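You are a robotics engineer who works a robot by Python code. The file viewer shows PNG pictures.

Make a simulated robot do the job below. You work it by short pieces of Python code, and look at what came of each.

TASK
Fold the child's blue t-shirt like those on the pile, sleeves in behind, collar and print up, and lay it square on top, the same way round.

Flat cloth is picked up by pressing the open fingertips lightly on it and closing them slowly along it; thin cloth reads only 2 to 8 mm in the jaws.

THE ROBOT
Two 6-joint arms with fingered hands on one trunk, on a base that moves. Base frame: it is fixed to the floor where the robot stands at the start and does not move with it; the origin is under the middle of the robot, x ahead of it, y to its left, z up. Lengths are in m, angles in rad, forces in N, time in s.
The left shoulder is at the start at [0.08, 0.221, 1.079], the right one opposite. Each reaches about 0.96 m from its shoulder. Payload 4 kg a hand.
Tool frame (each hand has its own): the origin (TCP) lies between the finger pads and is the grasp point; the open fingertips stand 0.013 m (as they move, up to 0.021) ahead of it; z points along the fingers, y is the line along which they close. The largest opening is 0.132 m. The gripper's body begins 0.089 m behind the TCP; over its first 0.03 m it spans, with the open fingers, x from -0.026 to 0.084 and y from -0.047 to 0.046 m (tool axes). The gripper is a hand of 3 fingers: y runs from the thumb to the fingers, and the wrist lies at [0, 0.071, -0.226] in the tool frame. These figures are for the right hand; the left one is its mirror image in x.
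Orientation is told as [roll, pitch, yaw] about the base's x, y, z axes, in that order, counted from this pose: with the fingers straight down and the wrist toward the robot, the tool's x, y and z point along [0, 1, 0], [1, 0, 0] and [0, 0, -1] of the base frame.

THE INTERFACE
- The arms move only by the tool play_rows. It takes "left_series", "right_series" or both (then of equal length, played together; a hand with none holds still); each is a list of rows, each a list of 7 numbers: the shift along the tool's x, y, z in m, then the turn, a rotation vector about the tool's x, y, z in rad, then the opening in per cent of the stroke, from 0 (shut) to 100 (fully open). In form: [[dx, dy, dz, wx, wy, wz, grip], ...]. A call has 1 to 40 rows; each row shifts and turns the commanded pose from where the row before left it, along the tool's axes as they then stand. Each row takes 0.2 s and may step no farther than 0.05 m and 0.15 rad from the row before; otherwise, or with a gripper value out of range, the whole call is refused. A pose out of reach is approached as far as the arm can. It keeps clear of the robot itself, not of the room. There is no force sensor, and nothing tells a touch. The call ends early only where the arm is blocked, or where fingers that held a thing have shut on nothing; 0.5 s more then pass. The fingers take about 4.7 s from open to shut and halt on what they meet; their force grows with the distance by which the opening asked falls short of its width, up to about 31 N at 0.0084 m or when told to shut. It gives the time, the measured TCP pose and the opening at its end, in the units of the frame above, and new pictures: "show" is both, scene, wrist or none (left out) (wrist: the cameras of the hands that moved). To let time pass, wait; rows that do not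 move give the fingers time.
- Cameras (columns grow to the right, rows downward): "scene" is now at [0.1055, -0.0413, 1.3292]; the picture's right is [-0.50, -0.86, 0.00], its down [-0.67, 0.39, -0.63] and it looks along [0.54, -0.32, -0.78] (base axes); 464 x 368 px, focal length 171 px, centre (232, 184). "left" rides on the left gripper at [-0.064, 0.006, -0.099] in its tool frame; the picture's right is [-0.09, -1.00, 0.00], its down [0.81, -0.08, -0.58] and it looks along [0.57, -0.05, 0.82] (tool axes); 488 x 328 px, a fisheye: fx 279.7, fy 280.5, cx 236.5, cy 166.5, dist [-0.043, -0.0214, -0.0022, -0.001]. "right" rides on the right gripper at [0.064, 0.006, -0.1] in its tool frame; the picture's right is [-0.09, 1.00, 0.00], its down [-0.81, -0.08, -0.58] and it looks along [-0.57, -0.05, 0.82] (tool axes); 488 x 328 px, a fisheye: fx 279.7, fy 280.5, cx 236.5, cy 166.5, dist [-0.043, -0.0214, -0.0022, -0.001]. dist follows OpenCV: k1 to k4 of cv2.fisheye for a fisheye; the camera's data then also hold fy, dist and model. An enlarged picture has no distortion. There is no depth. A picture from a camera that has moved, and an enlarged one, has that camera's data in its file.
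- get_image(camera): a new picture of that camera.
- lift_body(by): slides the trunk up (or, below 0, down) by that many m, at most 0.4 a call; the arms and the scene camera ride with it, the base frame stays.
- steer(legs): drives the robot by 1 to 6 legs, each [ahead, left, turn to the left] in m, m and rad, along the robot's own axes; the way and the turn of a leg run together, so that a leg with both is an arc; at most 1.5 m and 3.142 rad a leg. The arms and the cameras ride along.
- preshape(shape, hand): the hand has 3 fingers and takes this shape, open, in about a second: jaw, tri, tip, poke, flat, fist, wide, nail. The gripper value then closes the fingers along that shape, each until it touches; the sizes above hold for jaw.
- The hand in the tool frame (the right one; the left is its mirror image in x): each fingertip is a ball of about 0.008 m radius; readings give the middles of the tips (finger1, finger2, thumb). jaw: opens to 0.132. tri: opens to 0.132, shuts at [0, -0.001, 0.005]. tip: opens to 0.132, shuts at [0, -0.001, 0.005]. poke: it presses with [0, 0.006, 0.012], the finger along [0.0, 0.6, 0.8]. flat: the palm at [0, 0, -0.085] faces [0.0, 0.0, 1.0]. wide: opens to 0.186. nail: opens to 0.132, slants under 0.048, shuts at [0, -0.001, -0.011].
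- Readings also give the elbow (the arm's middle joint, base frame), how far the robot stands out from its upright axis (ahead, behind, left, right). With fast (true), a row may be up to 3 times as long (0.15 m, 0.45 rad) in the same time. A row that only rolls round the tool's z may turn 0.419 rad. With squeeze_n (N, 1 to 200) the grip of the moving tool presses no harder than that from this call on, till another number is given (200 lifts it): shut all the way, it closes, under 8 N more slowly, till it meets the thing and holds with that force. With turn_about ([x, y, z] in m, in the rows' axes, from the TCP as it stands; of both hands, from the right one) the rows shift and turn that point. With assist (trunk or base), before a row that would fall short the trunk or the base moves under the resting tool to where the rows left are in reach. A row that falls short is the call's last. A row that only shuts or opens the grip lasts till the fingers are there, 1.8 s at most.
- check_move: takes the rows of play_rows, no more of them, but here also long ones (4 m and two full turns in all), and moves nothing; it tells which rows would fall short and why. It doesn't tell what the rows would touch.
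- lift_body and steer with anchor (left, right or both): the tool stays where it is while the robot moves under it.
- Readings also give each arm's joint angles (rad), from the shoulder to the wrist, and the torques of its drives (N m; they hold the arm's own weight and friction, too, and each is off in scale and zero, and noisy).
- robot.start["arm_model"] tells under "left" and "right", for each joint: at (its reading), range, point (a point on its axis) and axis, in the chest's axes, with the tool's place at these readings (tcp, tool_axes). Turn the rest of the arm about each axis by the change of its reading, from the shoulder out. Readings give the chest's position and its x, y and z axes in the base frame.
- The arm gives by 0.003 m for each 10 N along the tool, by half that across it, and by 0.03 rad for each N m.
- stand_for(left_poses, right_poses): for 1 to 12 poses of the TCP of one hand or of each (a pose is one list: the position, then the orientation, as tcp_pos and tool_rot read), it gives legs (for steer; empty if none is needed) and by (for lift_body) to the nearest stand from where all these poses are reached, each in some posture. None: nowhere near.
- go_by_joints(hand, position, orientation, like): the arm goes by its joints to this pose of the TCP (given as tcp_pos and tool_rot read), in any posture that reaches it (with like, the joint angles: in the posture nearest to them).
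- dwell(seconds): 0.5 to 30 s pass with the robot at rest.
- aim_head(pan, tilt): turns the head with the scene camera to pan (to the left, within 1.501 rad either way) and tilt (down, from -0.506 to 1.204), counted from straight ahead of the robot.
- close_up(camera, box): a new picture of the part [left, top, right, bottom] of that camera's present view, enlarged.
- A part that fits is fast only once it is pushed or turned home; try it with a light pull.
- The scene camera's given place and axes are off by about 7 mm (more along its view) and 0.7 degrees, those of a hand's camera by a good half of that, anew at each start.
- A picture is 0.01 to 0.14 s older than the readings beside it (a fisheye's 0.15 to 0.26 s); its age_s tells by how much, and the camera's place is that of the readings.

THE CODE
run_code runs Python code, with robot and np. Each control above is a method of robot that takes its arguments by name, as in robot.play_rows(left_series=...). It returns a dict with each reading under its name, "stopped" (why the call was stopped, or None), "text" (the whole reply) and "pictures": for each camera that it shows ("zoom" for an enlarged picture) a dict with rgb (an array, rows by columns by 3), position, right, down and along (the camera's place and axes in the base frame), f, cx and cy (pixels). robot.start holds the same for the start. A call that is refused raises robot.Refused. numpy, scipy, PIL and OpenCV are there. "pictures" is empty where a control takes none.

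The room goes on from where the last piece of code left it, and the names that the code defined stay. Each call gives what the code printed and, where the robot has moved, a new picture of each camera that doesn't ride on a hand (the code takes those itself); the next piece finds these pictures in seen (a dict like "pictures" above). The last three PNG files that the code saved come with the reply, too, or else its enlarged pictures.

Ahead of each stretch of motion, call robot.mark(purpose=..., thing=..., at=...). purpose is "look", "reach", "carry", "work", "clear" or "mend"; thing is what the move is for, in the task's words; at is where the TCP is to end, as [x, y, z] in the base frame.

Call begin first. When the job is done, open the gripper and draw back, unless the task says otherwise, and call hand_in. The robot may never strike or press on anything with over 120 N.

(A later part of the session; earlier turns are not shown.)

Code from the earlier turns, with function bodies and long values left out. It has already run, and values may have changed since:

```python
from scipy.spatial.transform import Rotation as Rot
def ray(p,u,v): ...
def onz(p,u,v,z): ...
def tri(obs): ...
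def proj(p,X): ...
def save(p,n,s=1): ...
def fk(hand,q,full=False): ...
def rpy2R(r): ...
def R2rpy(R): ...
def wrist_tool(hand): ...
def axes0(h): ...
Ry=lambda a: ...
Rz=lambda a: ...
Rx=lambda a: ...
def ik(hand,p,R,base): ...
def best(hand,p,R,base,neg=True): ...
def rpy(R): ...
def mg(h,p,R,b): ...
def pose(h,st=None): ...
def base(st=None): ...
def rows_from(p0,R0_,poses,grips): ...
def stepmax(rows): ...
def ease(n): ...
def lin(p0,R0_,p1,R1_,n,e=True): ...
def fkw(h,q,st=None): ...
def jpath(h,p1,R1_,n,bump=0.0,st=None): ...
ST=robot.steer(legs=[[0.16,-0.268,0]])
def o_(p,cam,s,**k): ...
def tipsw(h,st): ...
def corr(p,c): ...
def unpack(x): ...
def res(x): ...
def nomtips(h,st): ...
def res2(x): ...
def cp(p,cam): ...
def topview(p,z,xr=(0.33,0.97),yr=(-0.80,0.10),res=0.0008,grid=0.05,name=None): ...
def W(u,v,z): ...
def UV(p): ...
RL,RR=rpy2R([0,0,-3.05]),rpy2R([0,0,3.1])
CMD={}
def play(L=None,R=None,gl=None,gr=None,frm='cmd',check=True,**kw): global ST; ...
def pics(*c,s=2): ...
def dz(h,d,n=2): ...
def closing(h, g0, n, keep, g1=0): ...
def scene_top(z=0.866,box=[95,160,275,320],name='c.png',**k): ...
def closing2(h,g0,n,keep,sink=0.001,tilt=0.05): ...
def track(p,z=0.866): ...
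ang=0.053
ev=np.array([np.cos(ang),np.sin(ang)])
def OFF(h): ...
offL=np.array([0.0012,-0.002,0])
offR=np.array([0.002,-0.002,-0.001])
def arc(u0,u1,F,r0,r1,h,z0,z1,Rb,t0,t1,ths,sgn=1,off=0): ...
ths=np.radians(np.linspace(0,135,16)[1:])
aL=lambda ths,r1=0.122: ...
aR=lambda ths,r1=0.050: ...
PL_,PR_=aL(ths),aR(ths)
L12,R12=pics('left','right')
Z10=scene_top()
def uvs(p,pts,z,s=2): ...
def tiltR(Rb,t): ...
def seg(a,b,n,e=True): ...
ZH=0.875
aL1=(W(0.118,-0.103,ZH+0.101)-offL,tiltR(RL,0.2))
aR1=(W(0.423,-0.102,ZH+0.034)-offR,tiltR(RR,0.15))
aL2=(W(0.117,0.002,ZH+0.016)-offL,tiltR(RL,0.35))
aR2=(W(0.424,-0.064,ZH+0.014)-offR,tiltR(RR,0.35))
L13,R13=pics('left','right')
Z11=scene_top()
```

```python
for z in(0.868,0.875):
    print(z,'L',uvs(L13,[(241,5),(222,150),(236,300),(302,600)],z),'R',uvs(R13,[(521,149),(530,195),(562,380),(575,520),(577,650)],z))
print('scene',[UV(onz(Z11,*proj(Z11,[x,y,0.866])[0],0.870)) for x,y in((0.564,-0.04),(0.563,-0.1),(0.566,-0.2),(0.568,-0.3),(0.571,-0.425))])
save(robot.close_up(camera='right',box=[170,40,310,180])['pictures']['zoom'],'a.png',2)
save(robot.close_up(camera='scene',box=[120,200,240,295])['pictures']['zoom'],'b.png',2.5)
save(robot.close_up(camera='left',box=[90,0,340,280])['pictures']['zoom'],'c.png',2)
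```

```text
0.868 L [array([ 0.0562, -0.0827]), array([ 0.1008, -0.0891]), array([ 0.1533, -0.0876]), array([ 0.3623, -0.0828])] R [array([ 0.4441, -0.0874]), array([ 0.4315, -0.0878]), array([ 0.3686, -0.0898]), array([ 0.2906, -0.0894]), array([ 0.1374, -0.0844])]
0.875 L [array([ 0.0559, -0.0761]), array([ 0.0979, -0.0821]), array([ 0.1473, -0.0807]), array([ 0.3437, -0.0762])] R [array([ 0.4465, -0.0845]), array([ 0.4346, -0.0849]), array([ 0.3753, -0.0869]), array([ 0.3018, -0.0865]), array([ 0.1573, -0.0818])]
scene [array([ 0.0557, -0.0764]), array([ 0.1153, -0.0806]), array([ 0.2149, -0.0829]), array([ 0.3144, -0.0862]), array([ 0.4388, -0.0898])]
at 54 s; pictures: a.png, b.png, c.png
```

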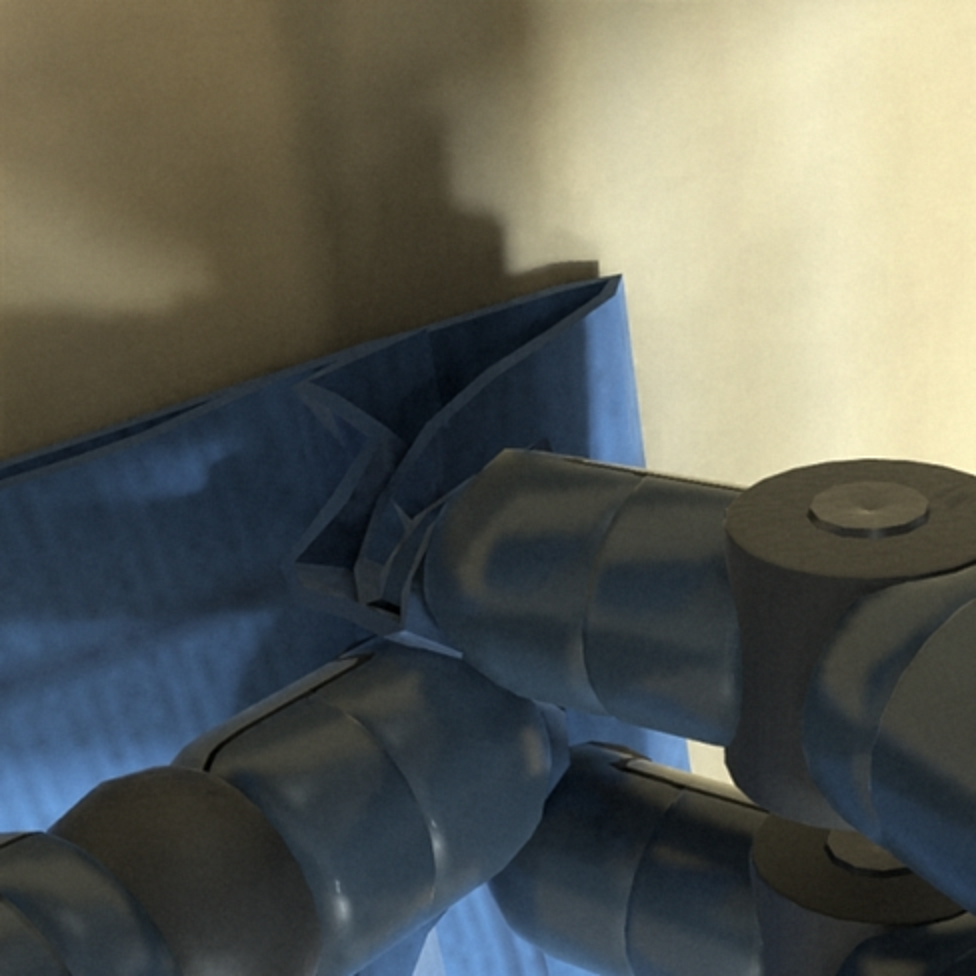

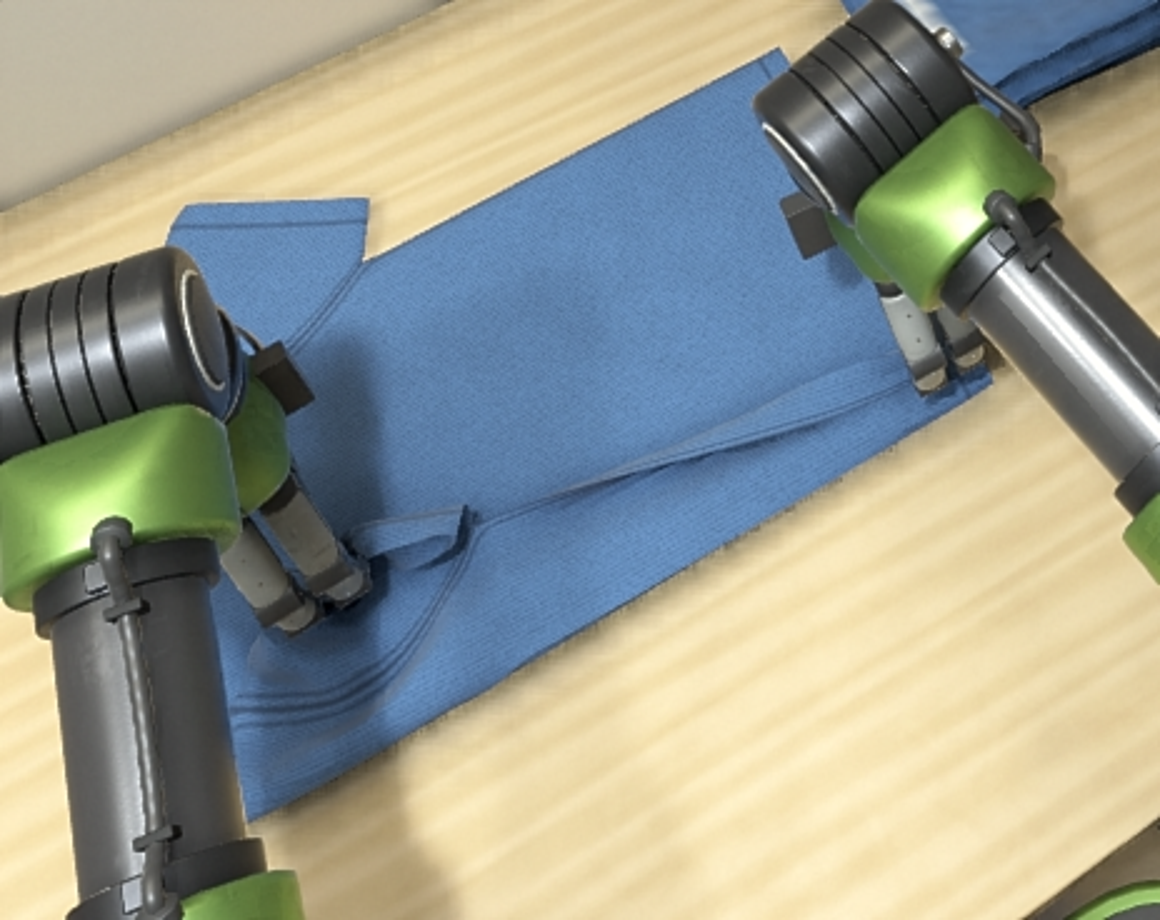

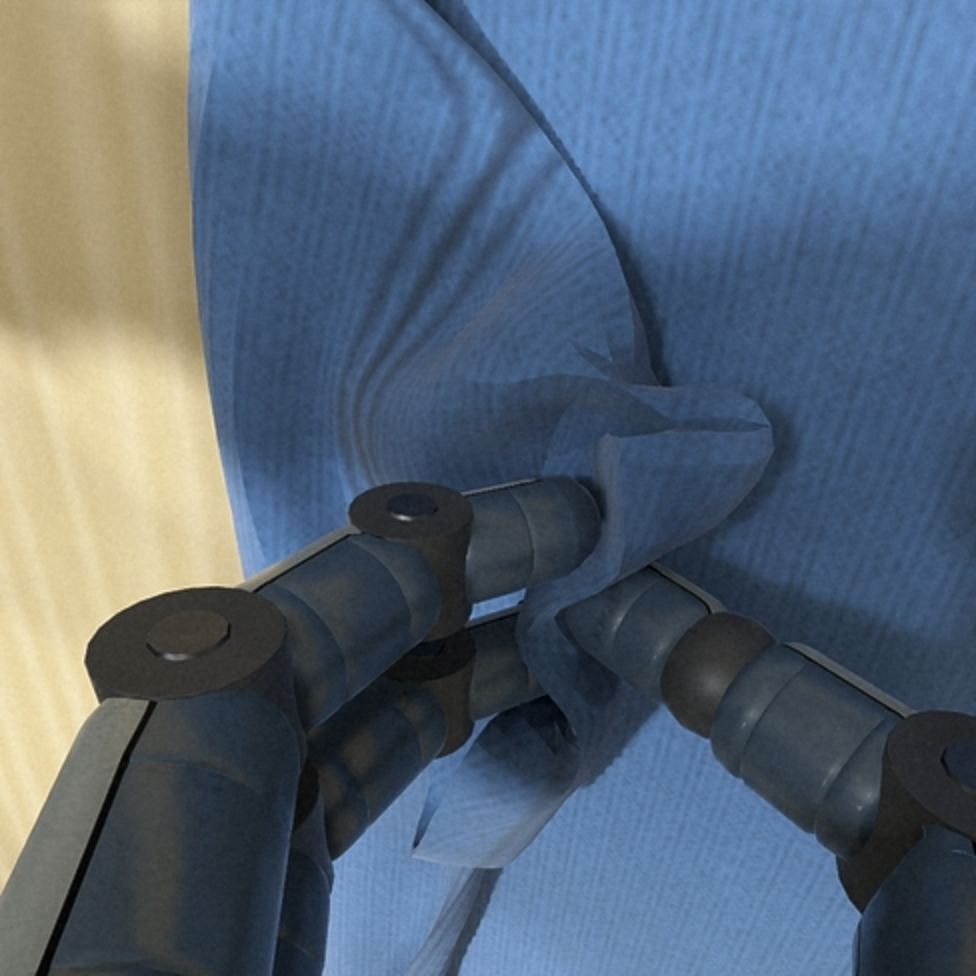

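```python
bL=(W(0.117,0.002+0.019,ZH+0.017)-offL,tiltR(RL,0.05));bR=(W(0.424,-0.064+0.019,ZH+0.016)-offR,tiltR(RR,0.05))
robot.mark(purpose='clear',thing="let go of the t-shirt's near side",at=list(bL[0]))
g=list(np.linspace(6,28,7))
play(seg(CMD['left'],bL,7,False),seg(CMD['right'],bR,7,False),g,g)
L14,R14=pics('left','right')
save(robot.close_up(camera='scene',box=[120,200,240,295])['pictures']['zoom'],'c.png',2.5)
```

```text
left t 55.5 p [ 0.6637 -0.0975  0.8925] err [ 0.0017 -0.0023  0.0005] rot [ 0.001  0.006 -0.003] gap 0.0354 
  tq [-0.63, 4.74, -0.77, 6.42, -0.19, 1.04, 0.36] tips [[-0.0118, 0.0273, 0.0049], [0.0113, 0.027, 0.0038], [-0.0003, -0.0269, 0.0048]]
right t 55.5 p [ 0.6138 -0.4079  0.8911] err [ 0.0023 -0.0026 -0.0009] rot [ 0.005  0.006 -0.   ] gap 0.0342 
  tq [2.02, 4.12, -0.42, 10.04, -0.28, 0.35, -0.13] tips [[0.0117, 0.0263, 0.0056], [-0.0116, 0.0258, 0.0064], [-0.0001, -0.027, 0.0052]]
at 56 s; pictures: scene, a.png, b.png, c.png
```

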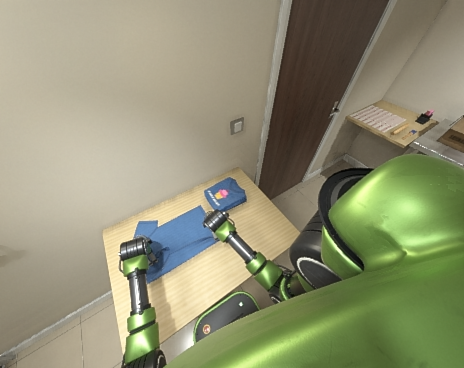

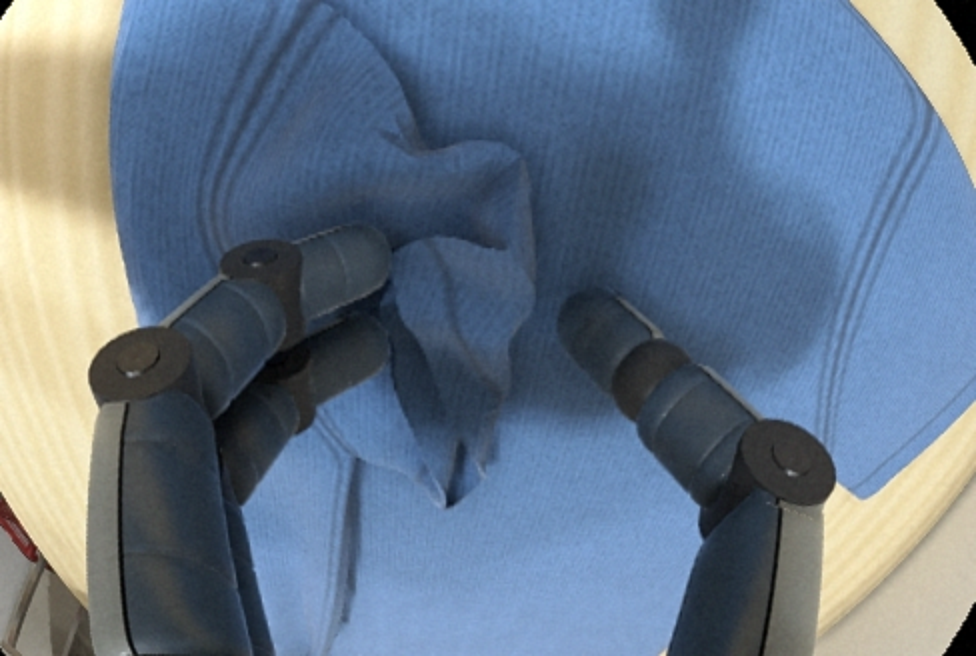

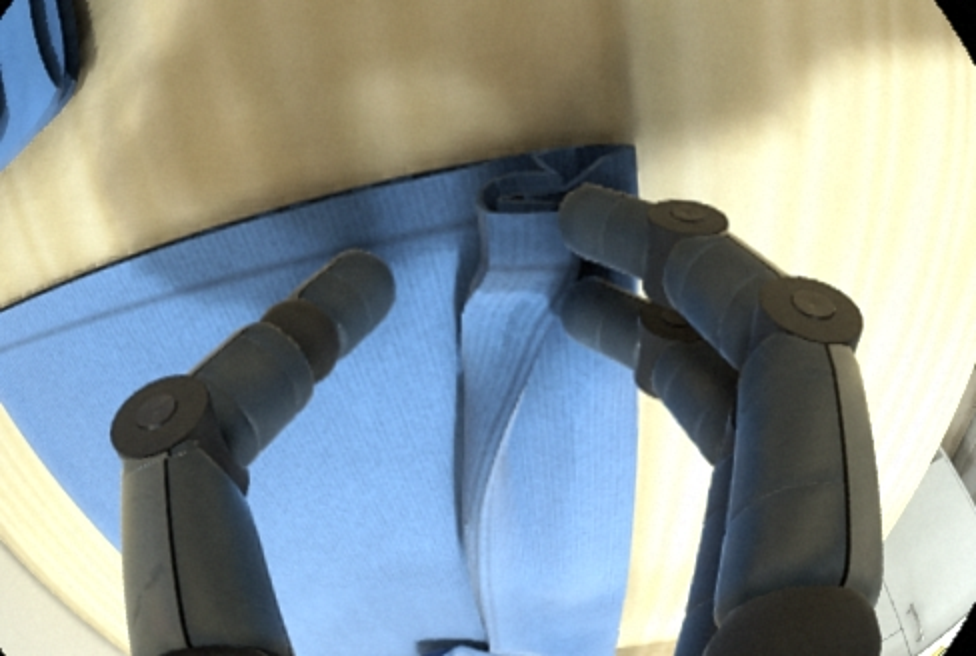

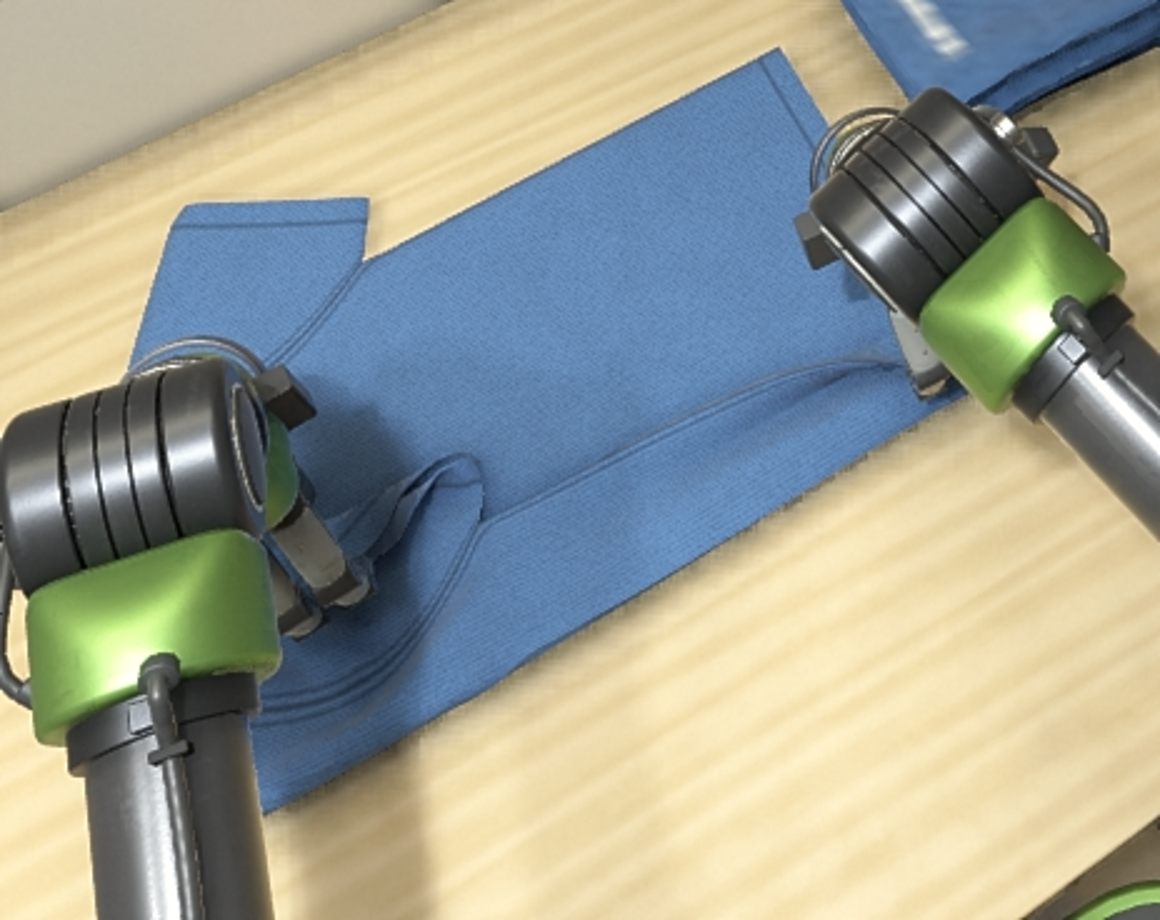

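```python
cL=(W(0.117,0.095,ZH+0.014)-offL,tiltR(RL,0.0));cR=(W(0.424,0.012,ZH+0.014)-offR,tiltR(RR,0.0))
dL=(W(0.115,0.135,ZH+0.06)-offL,RL);dR=(W(0.424,0.05,ZH+0.06)-offR,RR)
robot.mark(purpose='work',thing="smooth the t-shirt's near sleeve and hem",at=list(dL[0]))
play(seg(CMD['left'],cL,9,False)+seg(cL,dL,4,False),seg(CMD['right'],cR,9,False)+seg(cR,dR,4,False))
L15,R15=pics('left','right')
Z12=scene_top()
```

```text
left t 58.9 p [ 0.7767 -0.0893  0.9351] err [ 0.001  -0.0021  0.0001] rot [ 0.005  0.004 -0.003] gap 0.0354 
  tq [-0.75, 9.89, -1.18, 6.2, -0.13, 1.14, 0.34] tips [[-0.0118, 0.0273, 0.0049], [0.0113, 0.027, 0.0038], [-0.0003, -0.0269, 0.0048]]
right t 58.9 p [ 0.7085 -0.4032  0.9344] err [ 0.0021 -0.0029 -0.0016] rot [ 0.003  0.002 -0.   ] gap 0.0342 
  tq [1.76, 8.44, -0.58, 9.45, -0.4, 0.42, -0.13] tips [[0.0117, 0.0263, 0.0056], [-0.0116, 0.0258, 0.0064], [-0.0001, -0.027, 0.0052]]
at 59 s; pictures: scene, a.png, b.png, c.png
```

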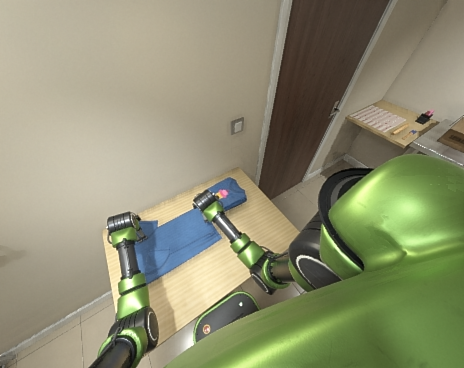

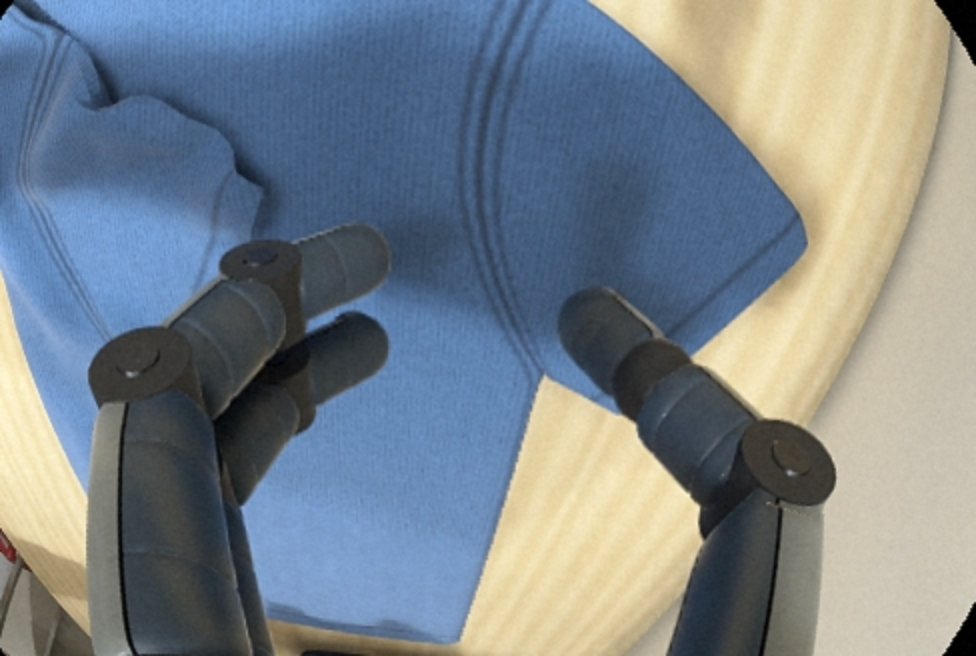

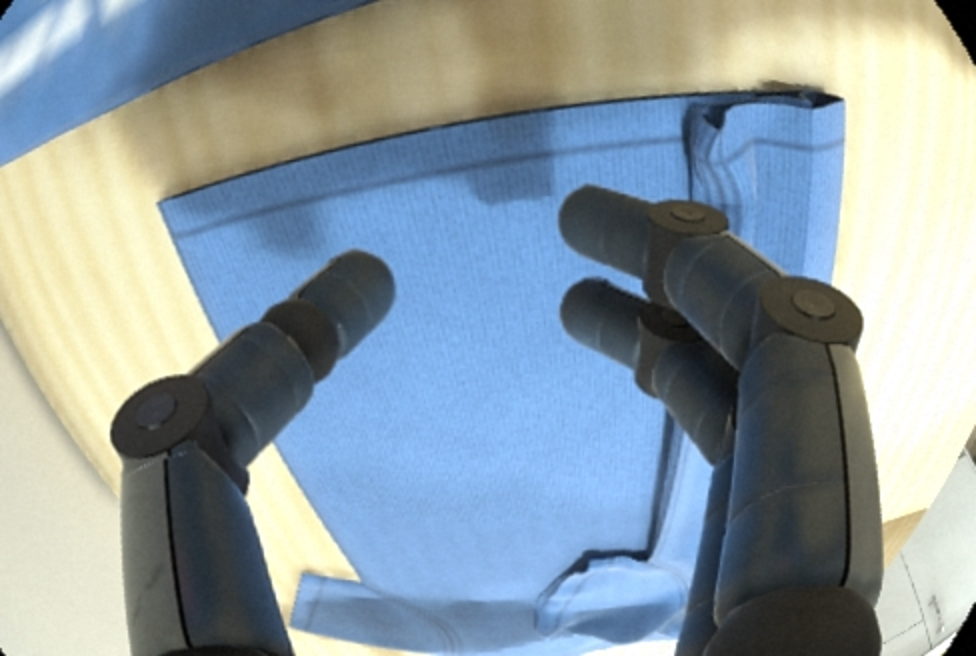

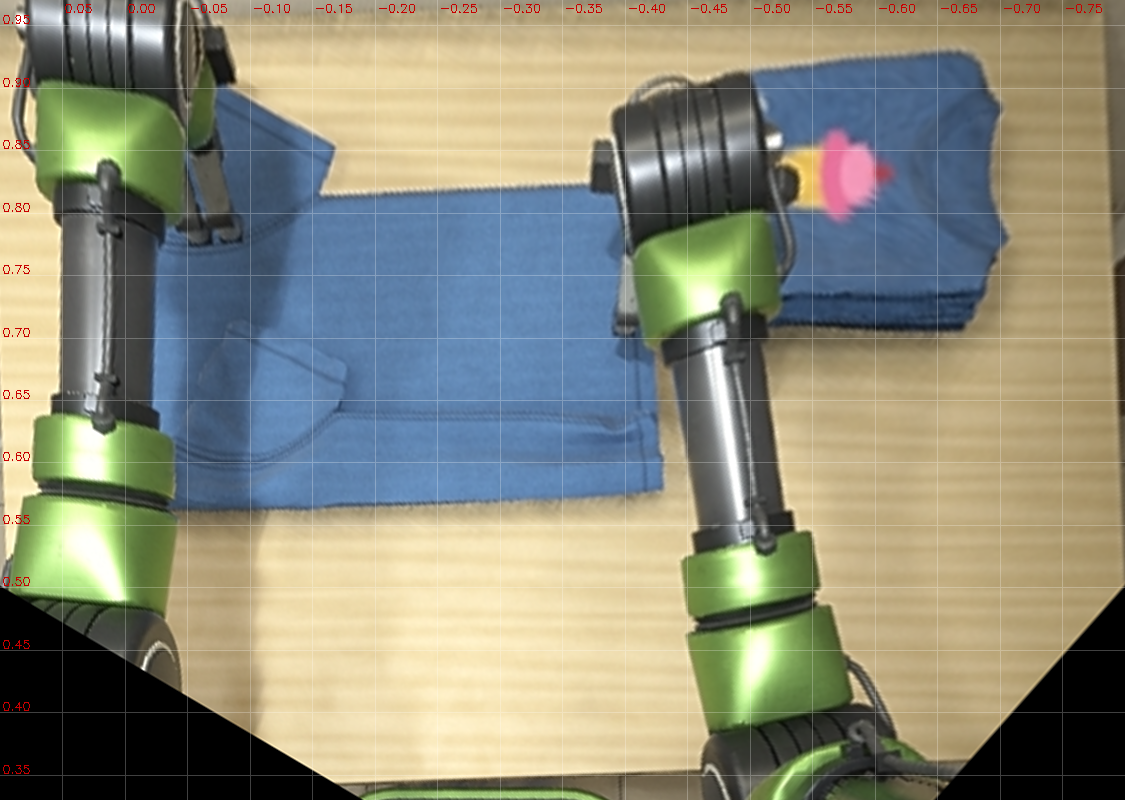

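```python
save(robot.close_up(camera='right',box=[310,20,450,160])['pictures']['zoom'],'a.png',2)
save(robot.close_up(camera='scene',box=[120,200,240,295])['pictures']['zoom'],'b.png',2.5)
save(robot.close_up(camera='right',box=[240,240,380,328])['pictures']['zoom'],'c.png',2)
print('L',uvs(L15,[(807,243),(797,208),(615,413),(543,375),(459,643),(592,2),(263,188)],0.8655))
print('R',uvs(R15,[(159,203),(361,581),(302,573),(289,630),(844,99),(690,105)],0.8655))
print('wall',onz(L15,950/2,20/2,0.862),onz(L15,880/2,280/2,0.862))
```

```text
L [array([0.1087, 0.2607]), array([0.0963, 0.2501]), array([0.1994, 0.205 ]), array([0.1829, 0.1701]), array([0.4467, 0.1666]), array([0.0461, 0.1597]), array([0.1179, 0.0639])]
R [array([0.4446, 0.167 ]), array([0.1853, 0.1701]), array([0.1968, 0.2079]), array([0.0993, 0.2667]), array([ 0.442, -0.091]), array([ 0.4405, -0.0241])]
wall [0.9549 0.0529 0.862 ] [ 0.957 -0.082  0.862]
at 59 s; pictures: a.png, b.png, c.png
```

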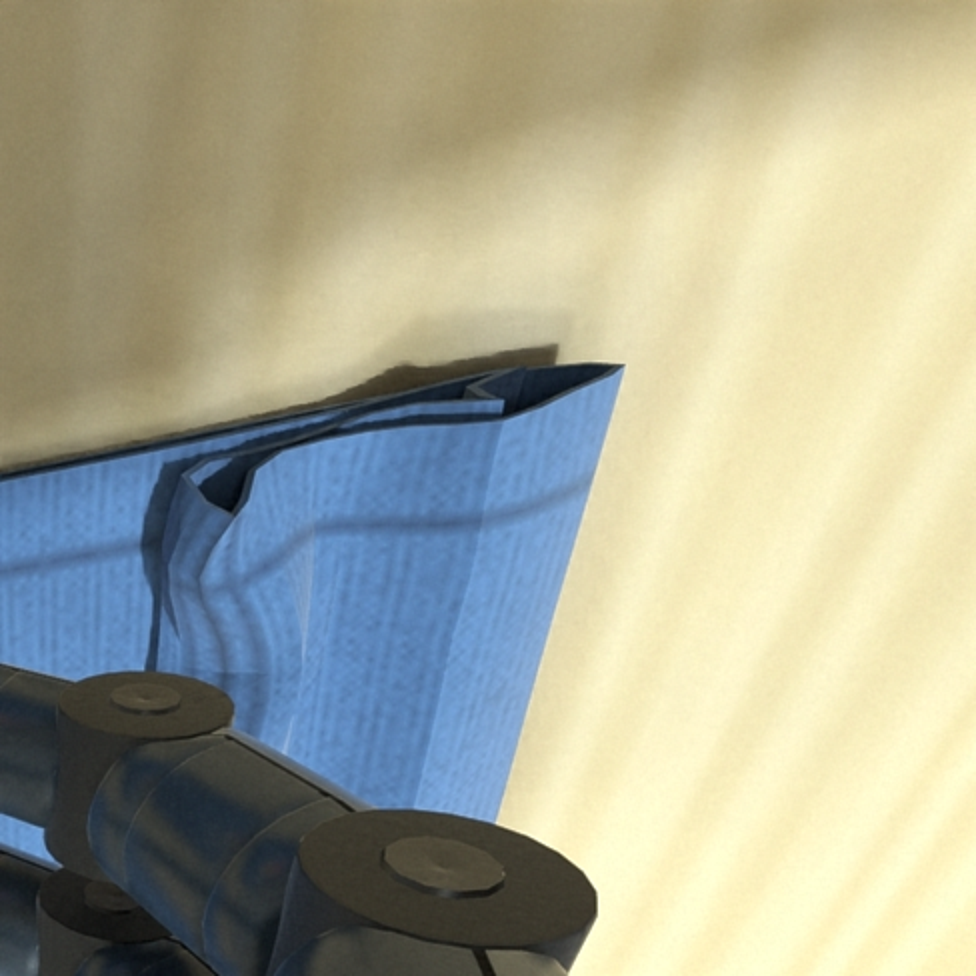

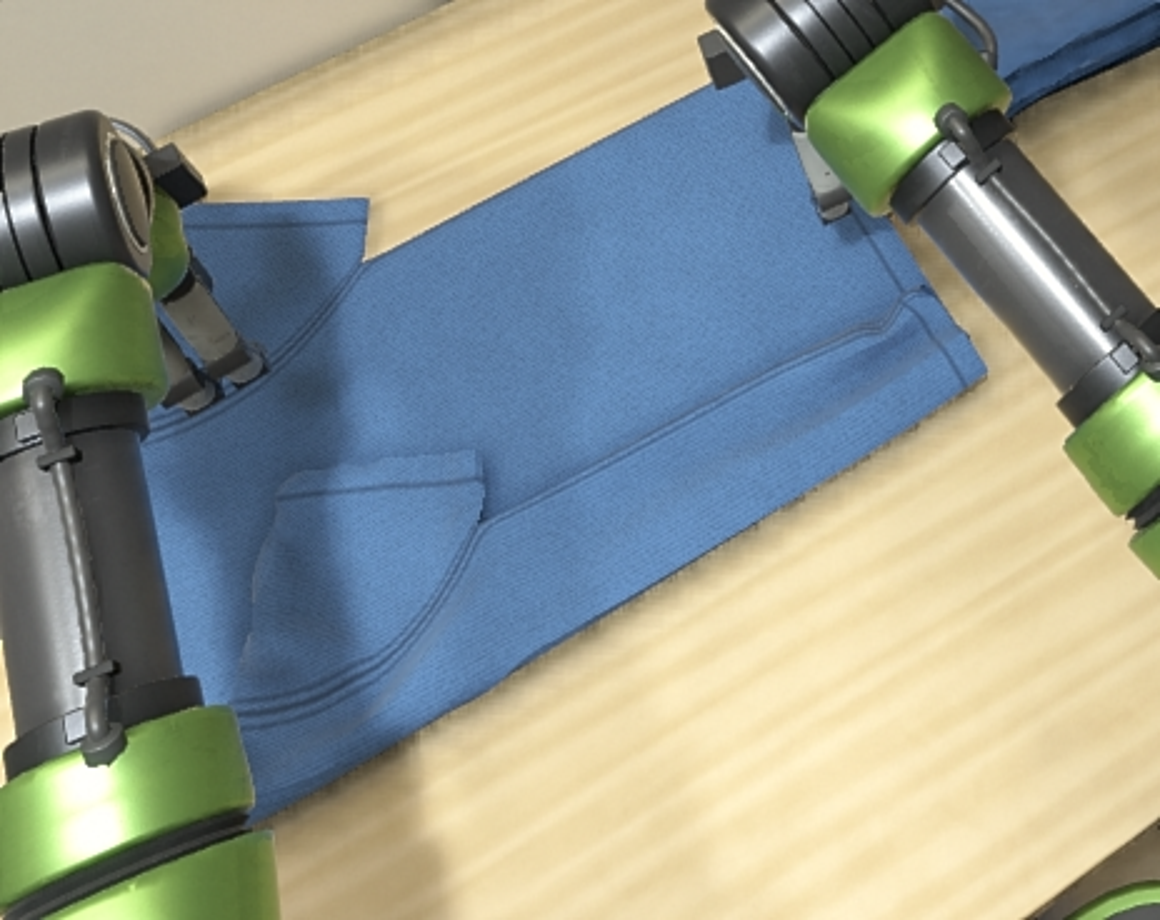

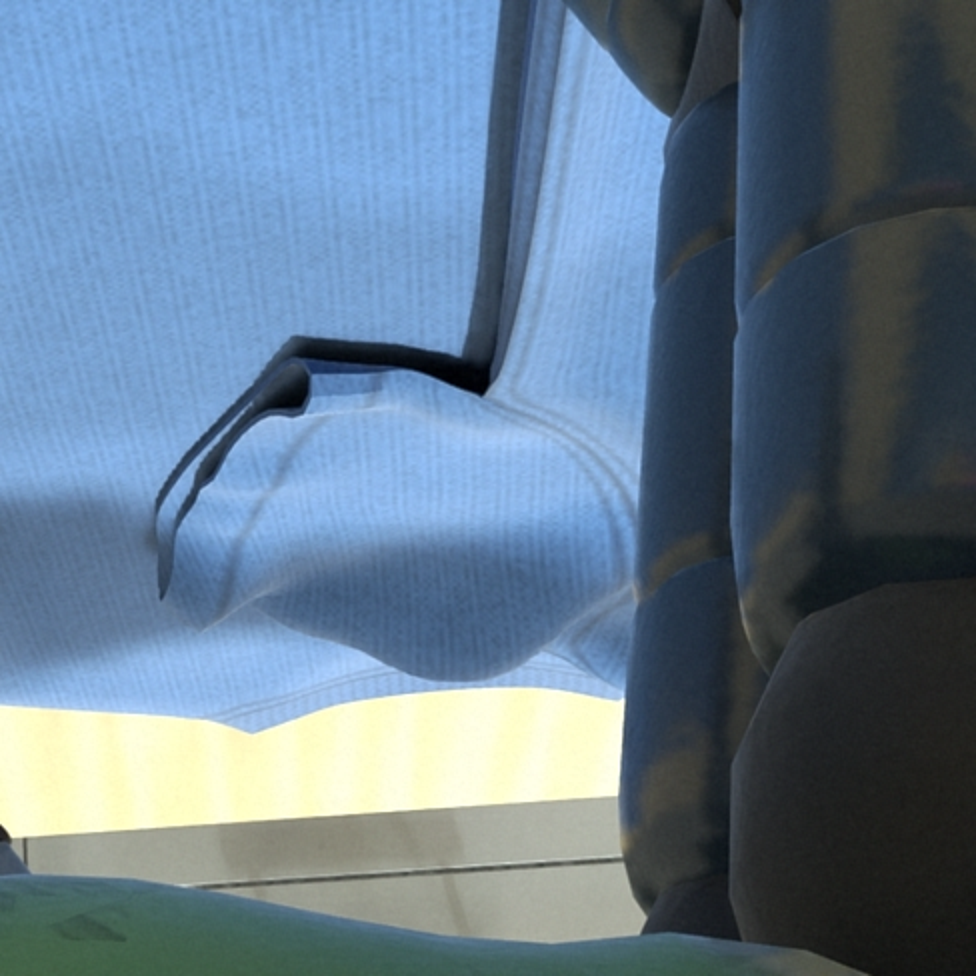

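```python
offL=np.array([0.0015,-0.0021,0]);offR=np.array([0.002,-0.0026,-0.001])
gL=(W(0.113,0.2215,0.874)-offL,tiltR(RL,0.04));gR=(W(0.426,0.135,0.8737)-offR,tiltR(RR,0.03))
up=lambda a,d:(a[0]+np.array([0,0,d]),a[1])
print(mg('left',*gL,base()),mg('right',*gR,base()))
robot.mark(purpose='reach',thing="t-shirt's far sleeve and hem corner",at=list(gL[0]))
play(seg(CMD['left'],up(gL,0.022),6)+seg(up(gL,0.022),gL,5),seg(CMD['right'],up(gR,0.022),6)+seg(up(gR,0.022),gR,5),32,28)
L16,R16=pics('left','right')
for h in('left','right'): print([(UV(t),t[2].round(4)) for t in tipsw(h,ST)])
```

```text
0.09(j7)  0.15(j7)
left t 61.6 p [ 0.8642 -0.0828  0.8769] err [ 0.0025 -0.0023  0.0029] rot [ 0.002 -0.007 -0.003] gap 0.0412 
  tq [-0.81, 10.71, -1.15, 3.62, -0.1, 0.36, 0.34] tips [[-0.0119, 0.0291, 0.0051], [0.0119, 0.0288, 0.0061], [-0.0006, -0.0301, 0.0043]]
right t 61.6 p [ 0.7942 -0.3994  0.876 ] err [ 0.0028 -0.0022  0.0013] rot [ 0.005 -0.004 -0.   ] gap 0.0354 
  tq [1.66, 9.12, 0.19, 6.98, -0.29, 0.07, -0.17] tips [[0.0117, 0.0263, 0.0056], [-0.0116, 0.0258, 0.0064], [-0.0005, -0.0273, 0.0035]]
[(array([0.1024, 0.1929]), np.float64(0.8728)), (array([0.1262, 0.194 ]), np.float64(0.8717)), (array([0.1116, 0.2524]), np.float64(0.8716))]
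[(array([0.4348, 0.1084]), np.float64(0.8711)), (array([0.4117, 0.1111]), np.float64(0.8703)), (array([0.4278, 0.163 ]), np.float64(0.8718))]
at 62 s; pictures: scene, a.png, b.png
```

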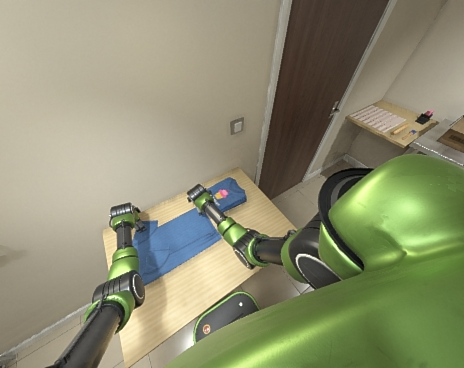

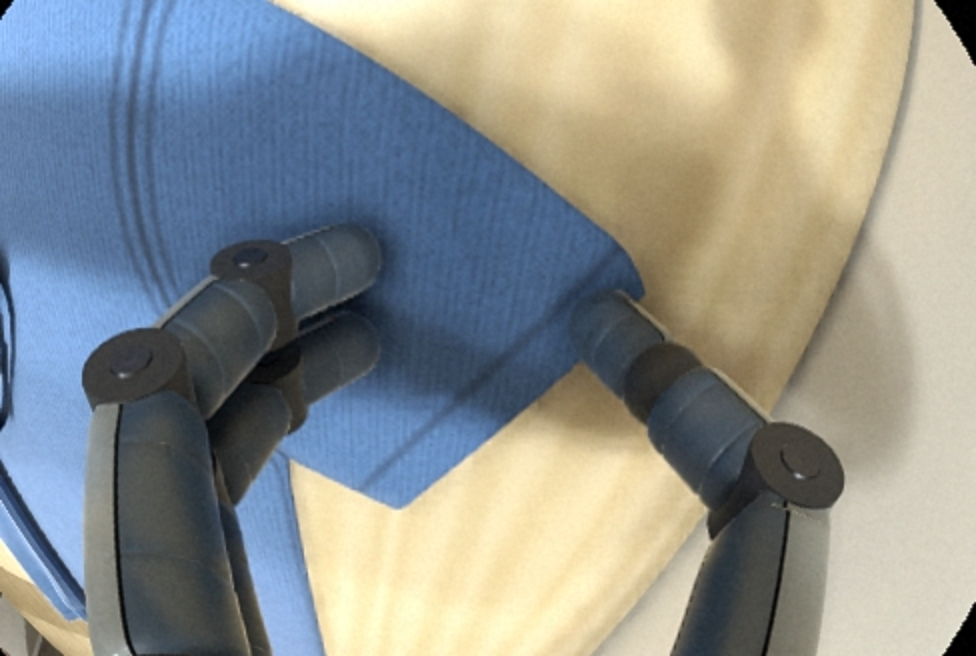

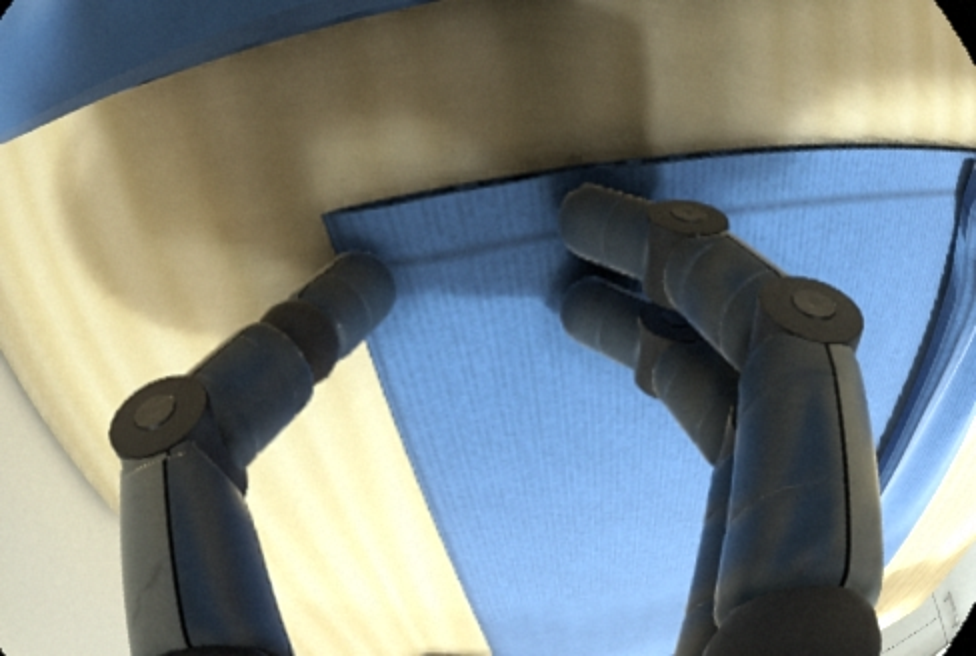

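```python
robot.mark(purpose='work',thing="pinch the t-shirt's far sleeve and hem corner",at=list(W(0.113,0.2,0.874)))
PL_,gl=closing2('left',32,10,-1);PR_,gr=closing2('right',28,10,-1)
gr=[float(x) for x in gr]
play(PL_,PR_,gl,gr)
L17,R17=pics('left','right')
```

```text
left t 64.0 p [ 0.844  -0.0846  0.8734] err [ 0.002  -0.0023  0.0004] rot [ 0.003 -0.001 -0.003] gap 0.0064 
  tq [-0.9, 12.24, -0.73, 5.5, 0.06, 0.66, 0.38] tips [[-0.0117, 0.0062, 0.0032], [0.0129, 0.0047, 0.0028], [0.0, -0.0051, -0.0006]]
right t 64.0 p [ 0.7772 -0.399   0.8729] err [ 0.003  -0.0026 -0.0008] rot [ 0.005 -0.003 -0.   ] gap 0.0099 
  tq [1.56, 9.99, 0.2, 7.12, -0.05, -0.2, -0.2] tips [[0.0122, 0.0066, 0.0015], [-0.0124, 0.0076, 0.002], [-0.0005, -0.0057, 0.0]]
at 64 s; pictures: scene, a.png, b.png
```

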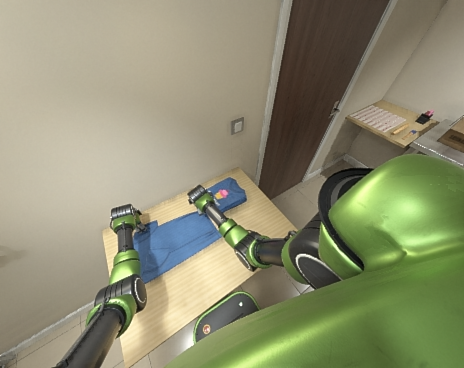

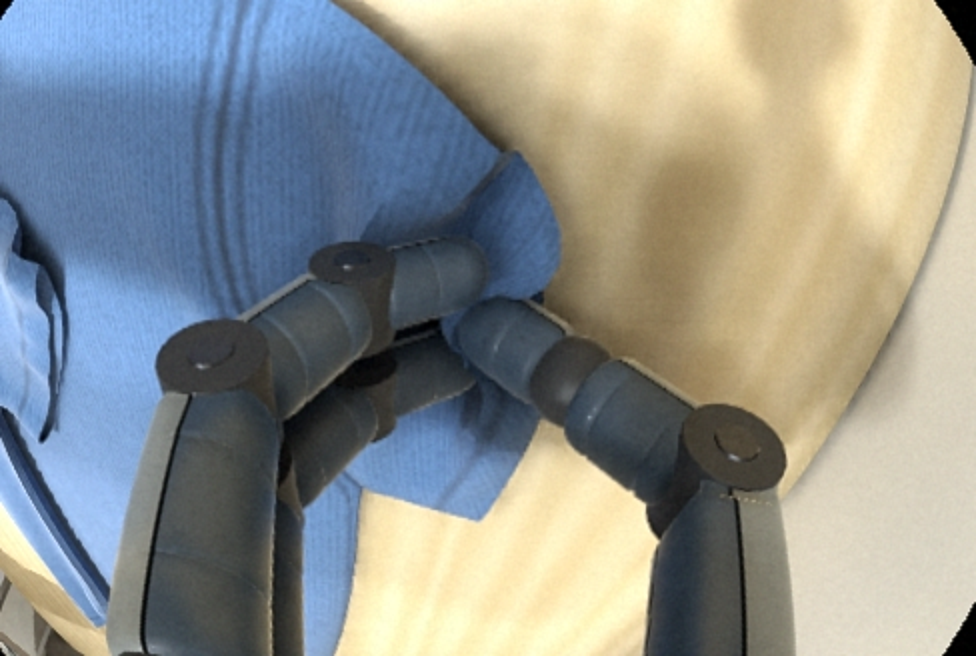

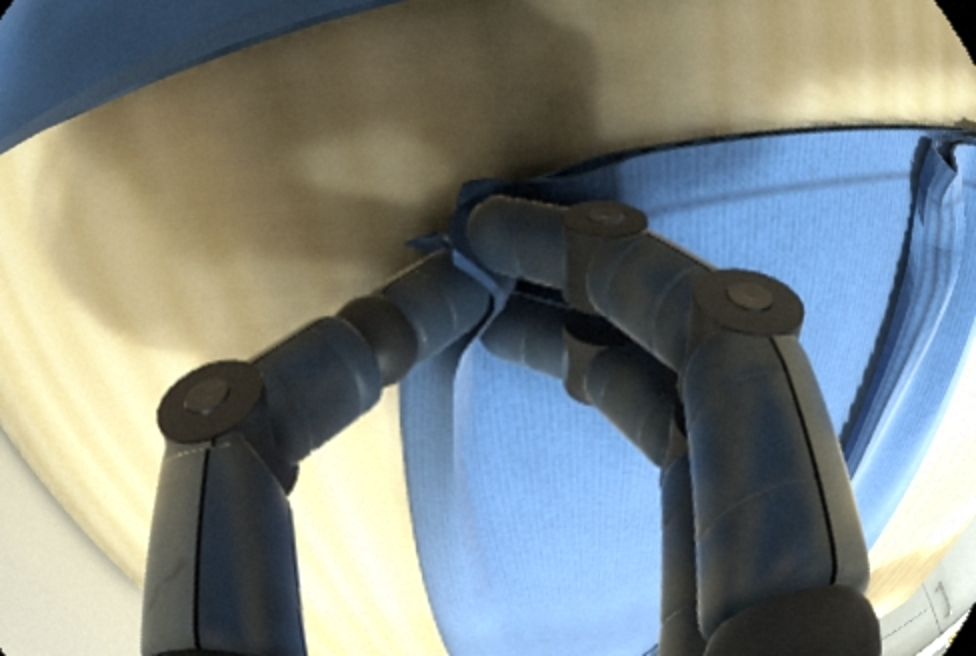

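```python
a1=(W(0.113,0.108,ZH+0.088)-offL,tiltR(RL,-0.1));b1=(W(0.426,0.100,ZH+0.028)-offR,tiltR(RR,-0.1))
a2=(W(0.113,0.022,ZH+0.032)-offL,tiltR(RL,-0.35));b2=(W(0.425,0.074,ZH+0.017)-offR,tiltR(RR,-0.35))
robot.mark(purpose='work',thing="fold the t-shirt's far side",at=list(a2[0]))
a0=(CMD['left'][0]+np.array([-0.004,0,0.012]),CMD['left'][1]);b0=(CMD['right'][0]+np.array([-0.001,0,0.008]),CMD['right'][1])
play(seg(CMD['left'],a0,2,False)+seg(a0,a1,9,False)+seg(a1,a2,10,False),seg(CMD['right'],b0,2,False)+seg(b0,b1,9,False)+seg(b1,b2,10,False))
L18,R18=pics('left','right');Z13=scene_top()
```

```text
left t 68.8 p [ 0.6641 -0.0932  0.9069] err [ 0.0016 -0.0021 -0.0001] rot [-0.     0.005 -0.008] gap 0.0064 
  tq [-0.62, 1.35, -0.83, 6.77, -0.16, 1.38, 0.22] tips [[-0.0117, 0.0062, 0.0032], [0.0129, 0.0047, 0.0028], [0.0, -0.0051, -0.0006]]
right t 68.8 p [ 0.7328 -0.4022  0.8911] err [ 0.0024 -0.0028 -0.0019] rot [0.004 0.008 0.   ] gap 0.0093 
  tq [1.17, 6.44, 0.25, 9.71, -0.28, 0.56, -0.24] tips [[0.0122, 0.0066, 0.0015], [-0.0124, 0.0076, 0.002], [-0.0005, -0.0057, 0.0]]
at 69 s; pictures: scene, a.png, b.png, c.png
```

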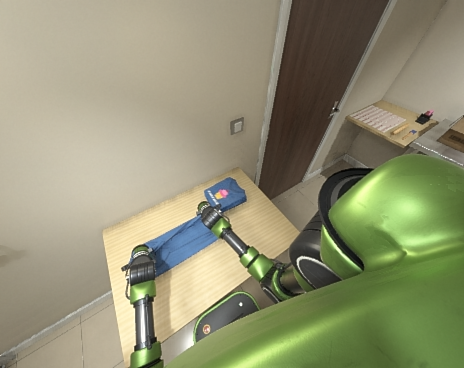

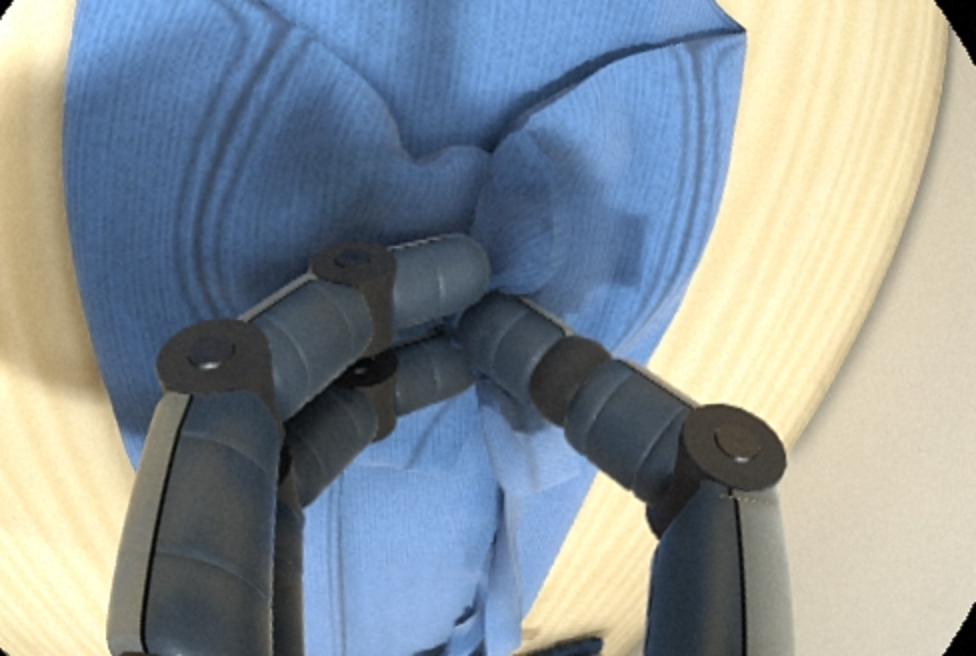

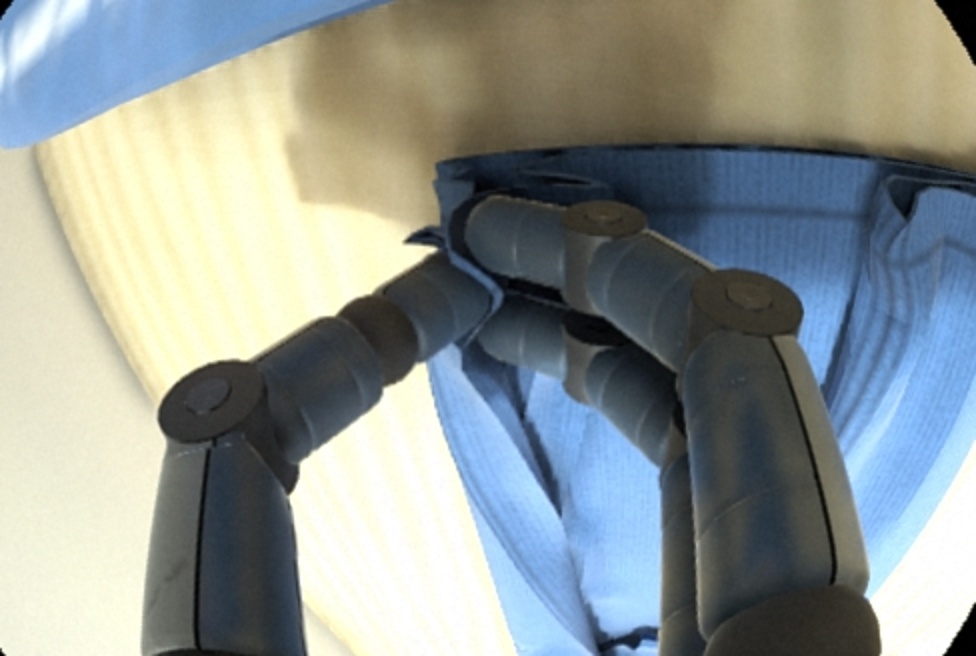

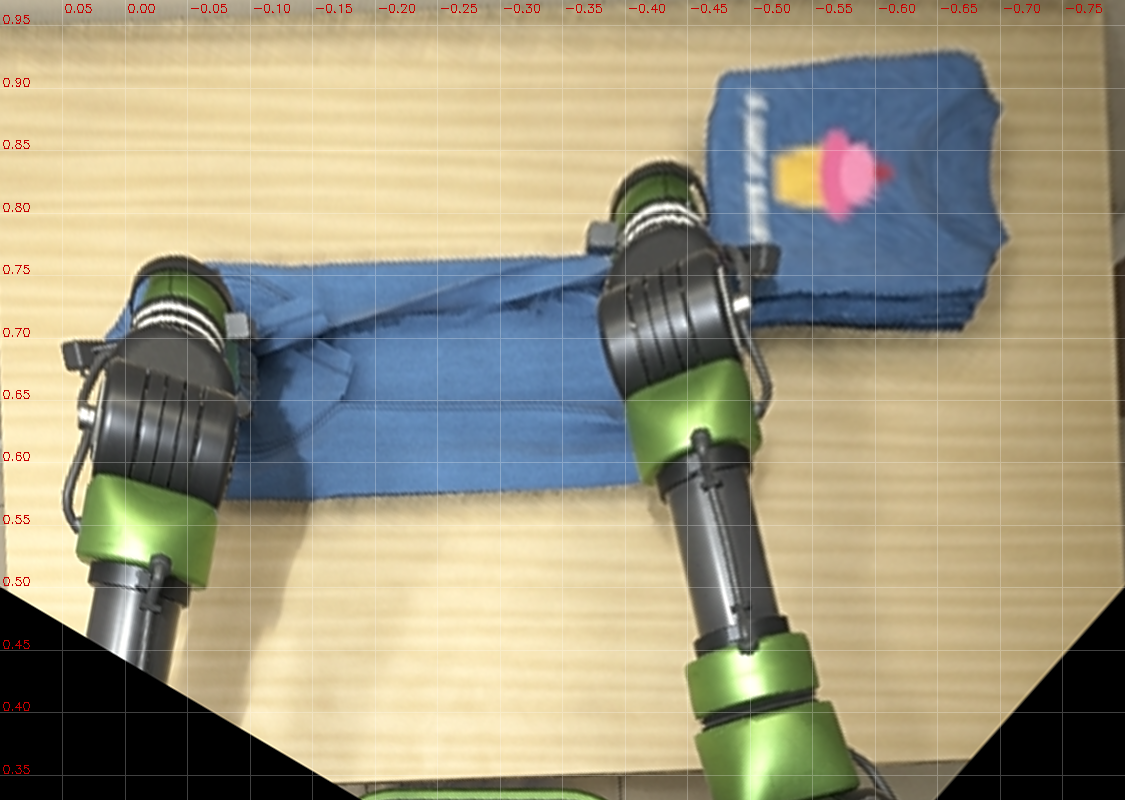

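```python
save(robot.close_up(camera='right',box=[170,40,330,200])['pictures']['zoom'],'a.png',2)
save(robot.close_up(camera='scene',box=[130,200,230,280])['pictures']['zoom'],'b.png',2.5)
save(robot.close_up(camera='left',box=[180,200,320,328])['pictures']['zoom'],'c.png',2)
for z in(0.868,0.875):
    print(z,'L',uvs(L18,[(75,5),(62,140),(85,300),(135,470),(746,33),(728,170),(690,285),(600,470),(525,620)],z),'\nR',uvs(R18,[(438,162),(432,400),(475,520),(515,645),(975,480),(870,590)],z))
```

```text
0.868 L [array([ 0.0437, -0.0676]), array([ 0.077 , -0.0716]), array([ 0.1216, -0.0732]), array([ 0.1891, -0.0764]), array([0.0402, 0.1175]), array([0.0889, 0.1249]), array([0.1351, 0.1243]), array([0.2338, 0.1145]), array([0.3959, 0.111 ])] 
R [array([0.4457, 0.0891]), array([0.3642, 0.1113]), array([0.2938, 0.1098]), array([0.1429, 0.1123]), array([ 0.3382, -0.0978]), array([ 0.2575, -0.0783])]
0.875 L [array([ 0.0439, -0.0649]), array([ 0.0754, -0.0687]), array([ 0.1175, -0.0701]), array([ 0.1813, -0.0732]), array([0.0406, 0.11  ]), array([0.0866, 0.117 ]), array([0.1303, 0.1165]), array([0.2236, 0.1072]), array([0.3768, 0.1039])] 
R [array([0.4481, 0.0855]), array([0.3714, 0.1064]), array([0.3052, 0.105 ]), array([0.1633, 0.1074]), array([ 0.347 , -0.0902]), array([ 0.2711, -0.0719])]
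at 69 s; pictures: a.png, b.png, c.png
```

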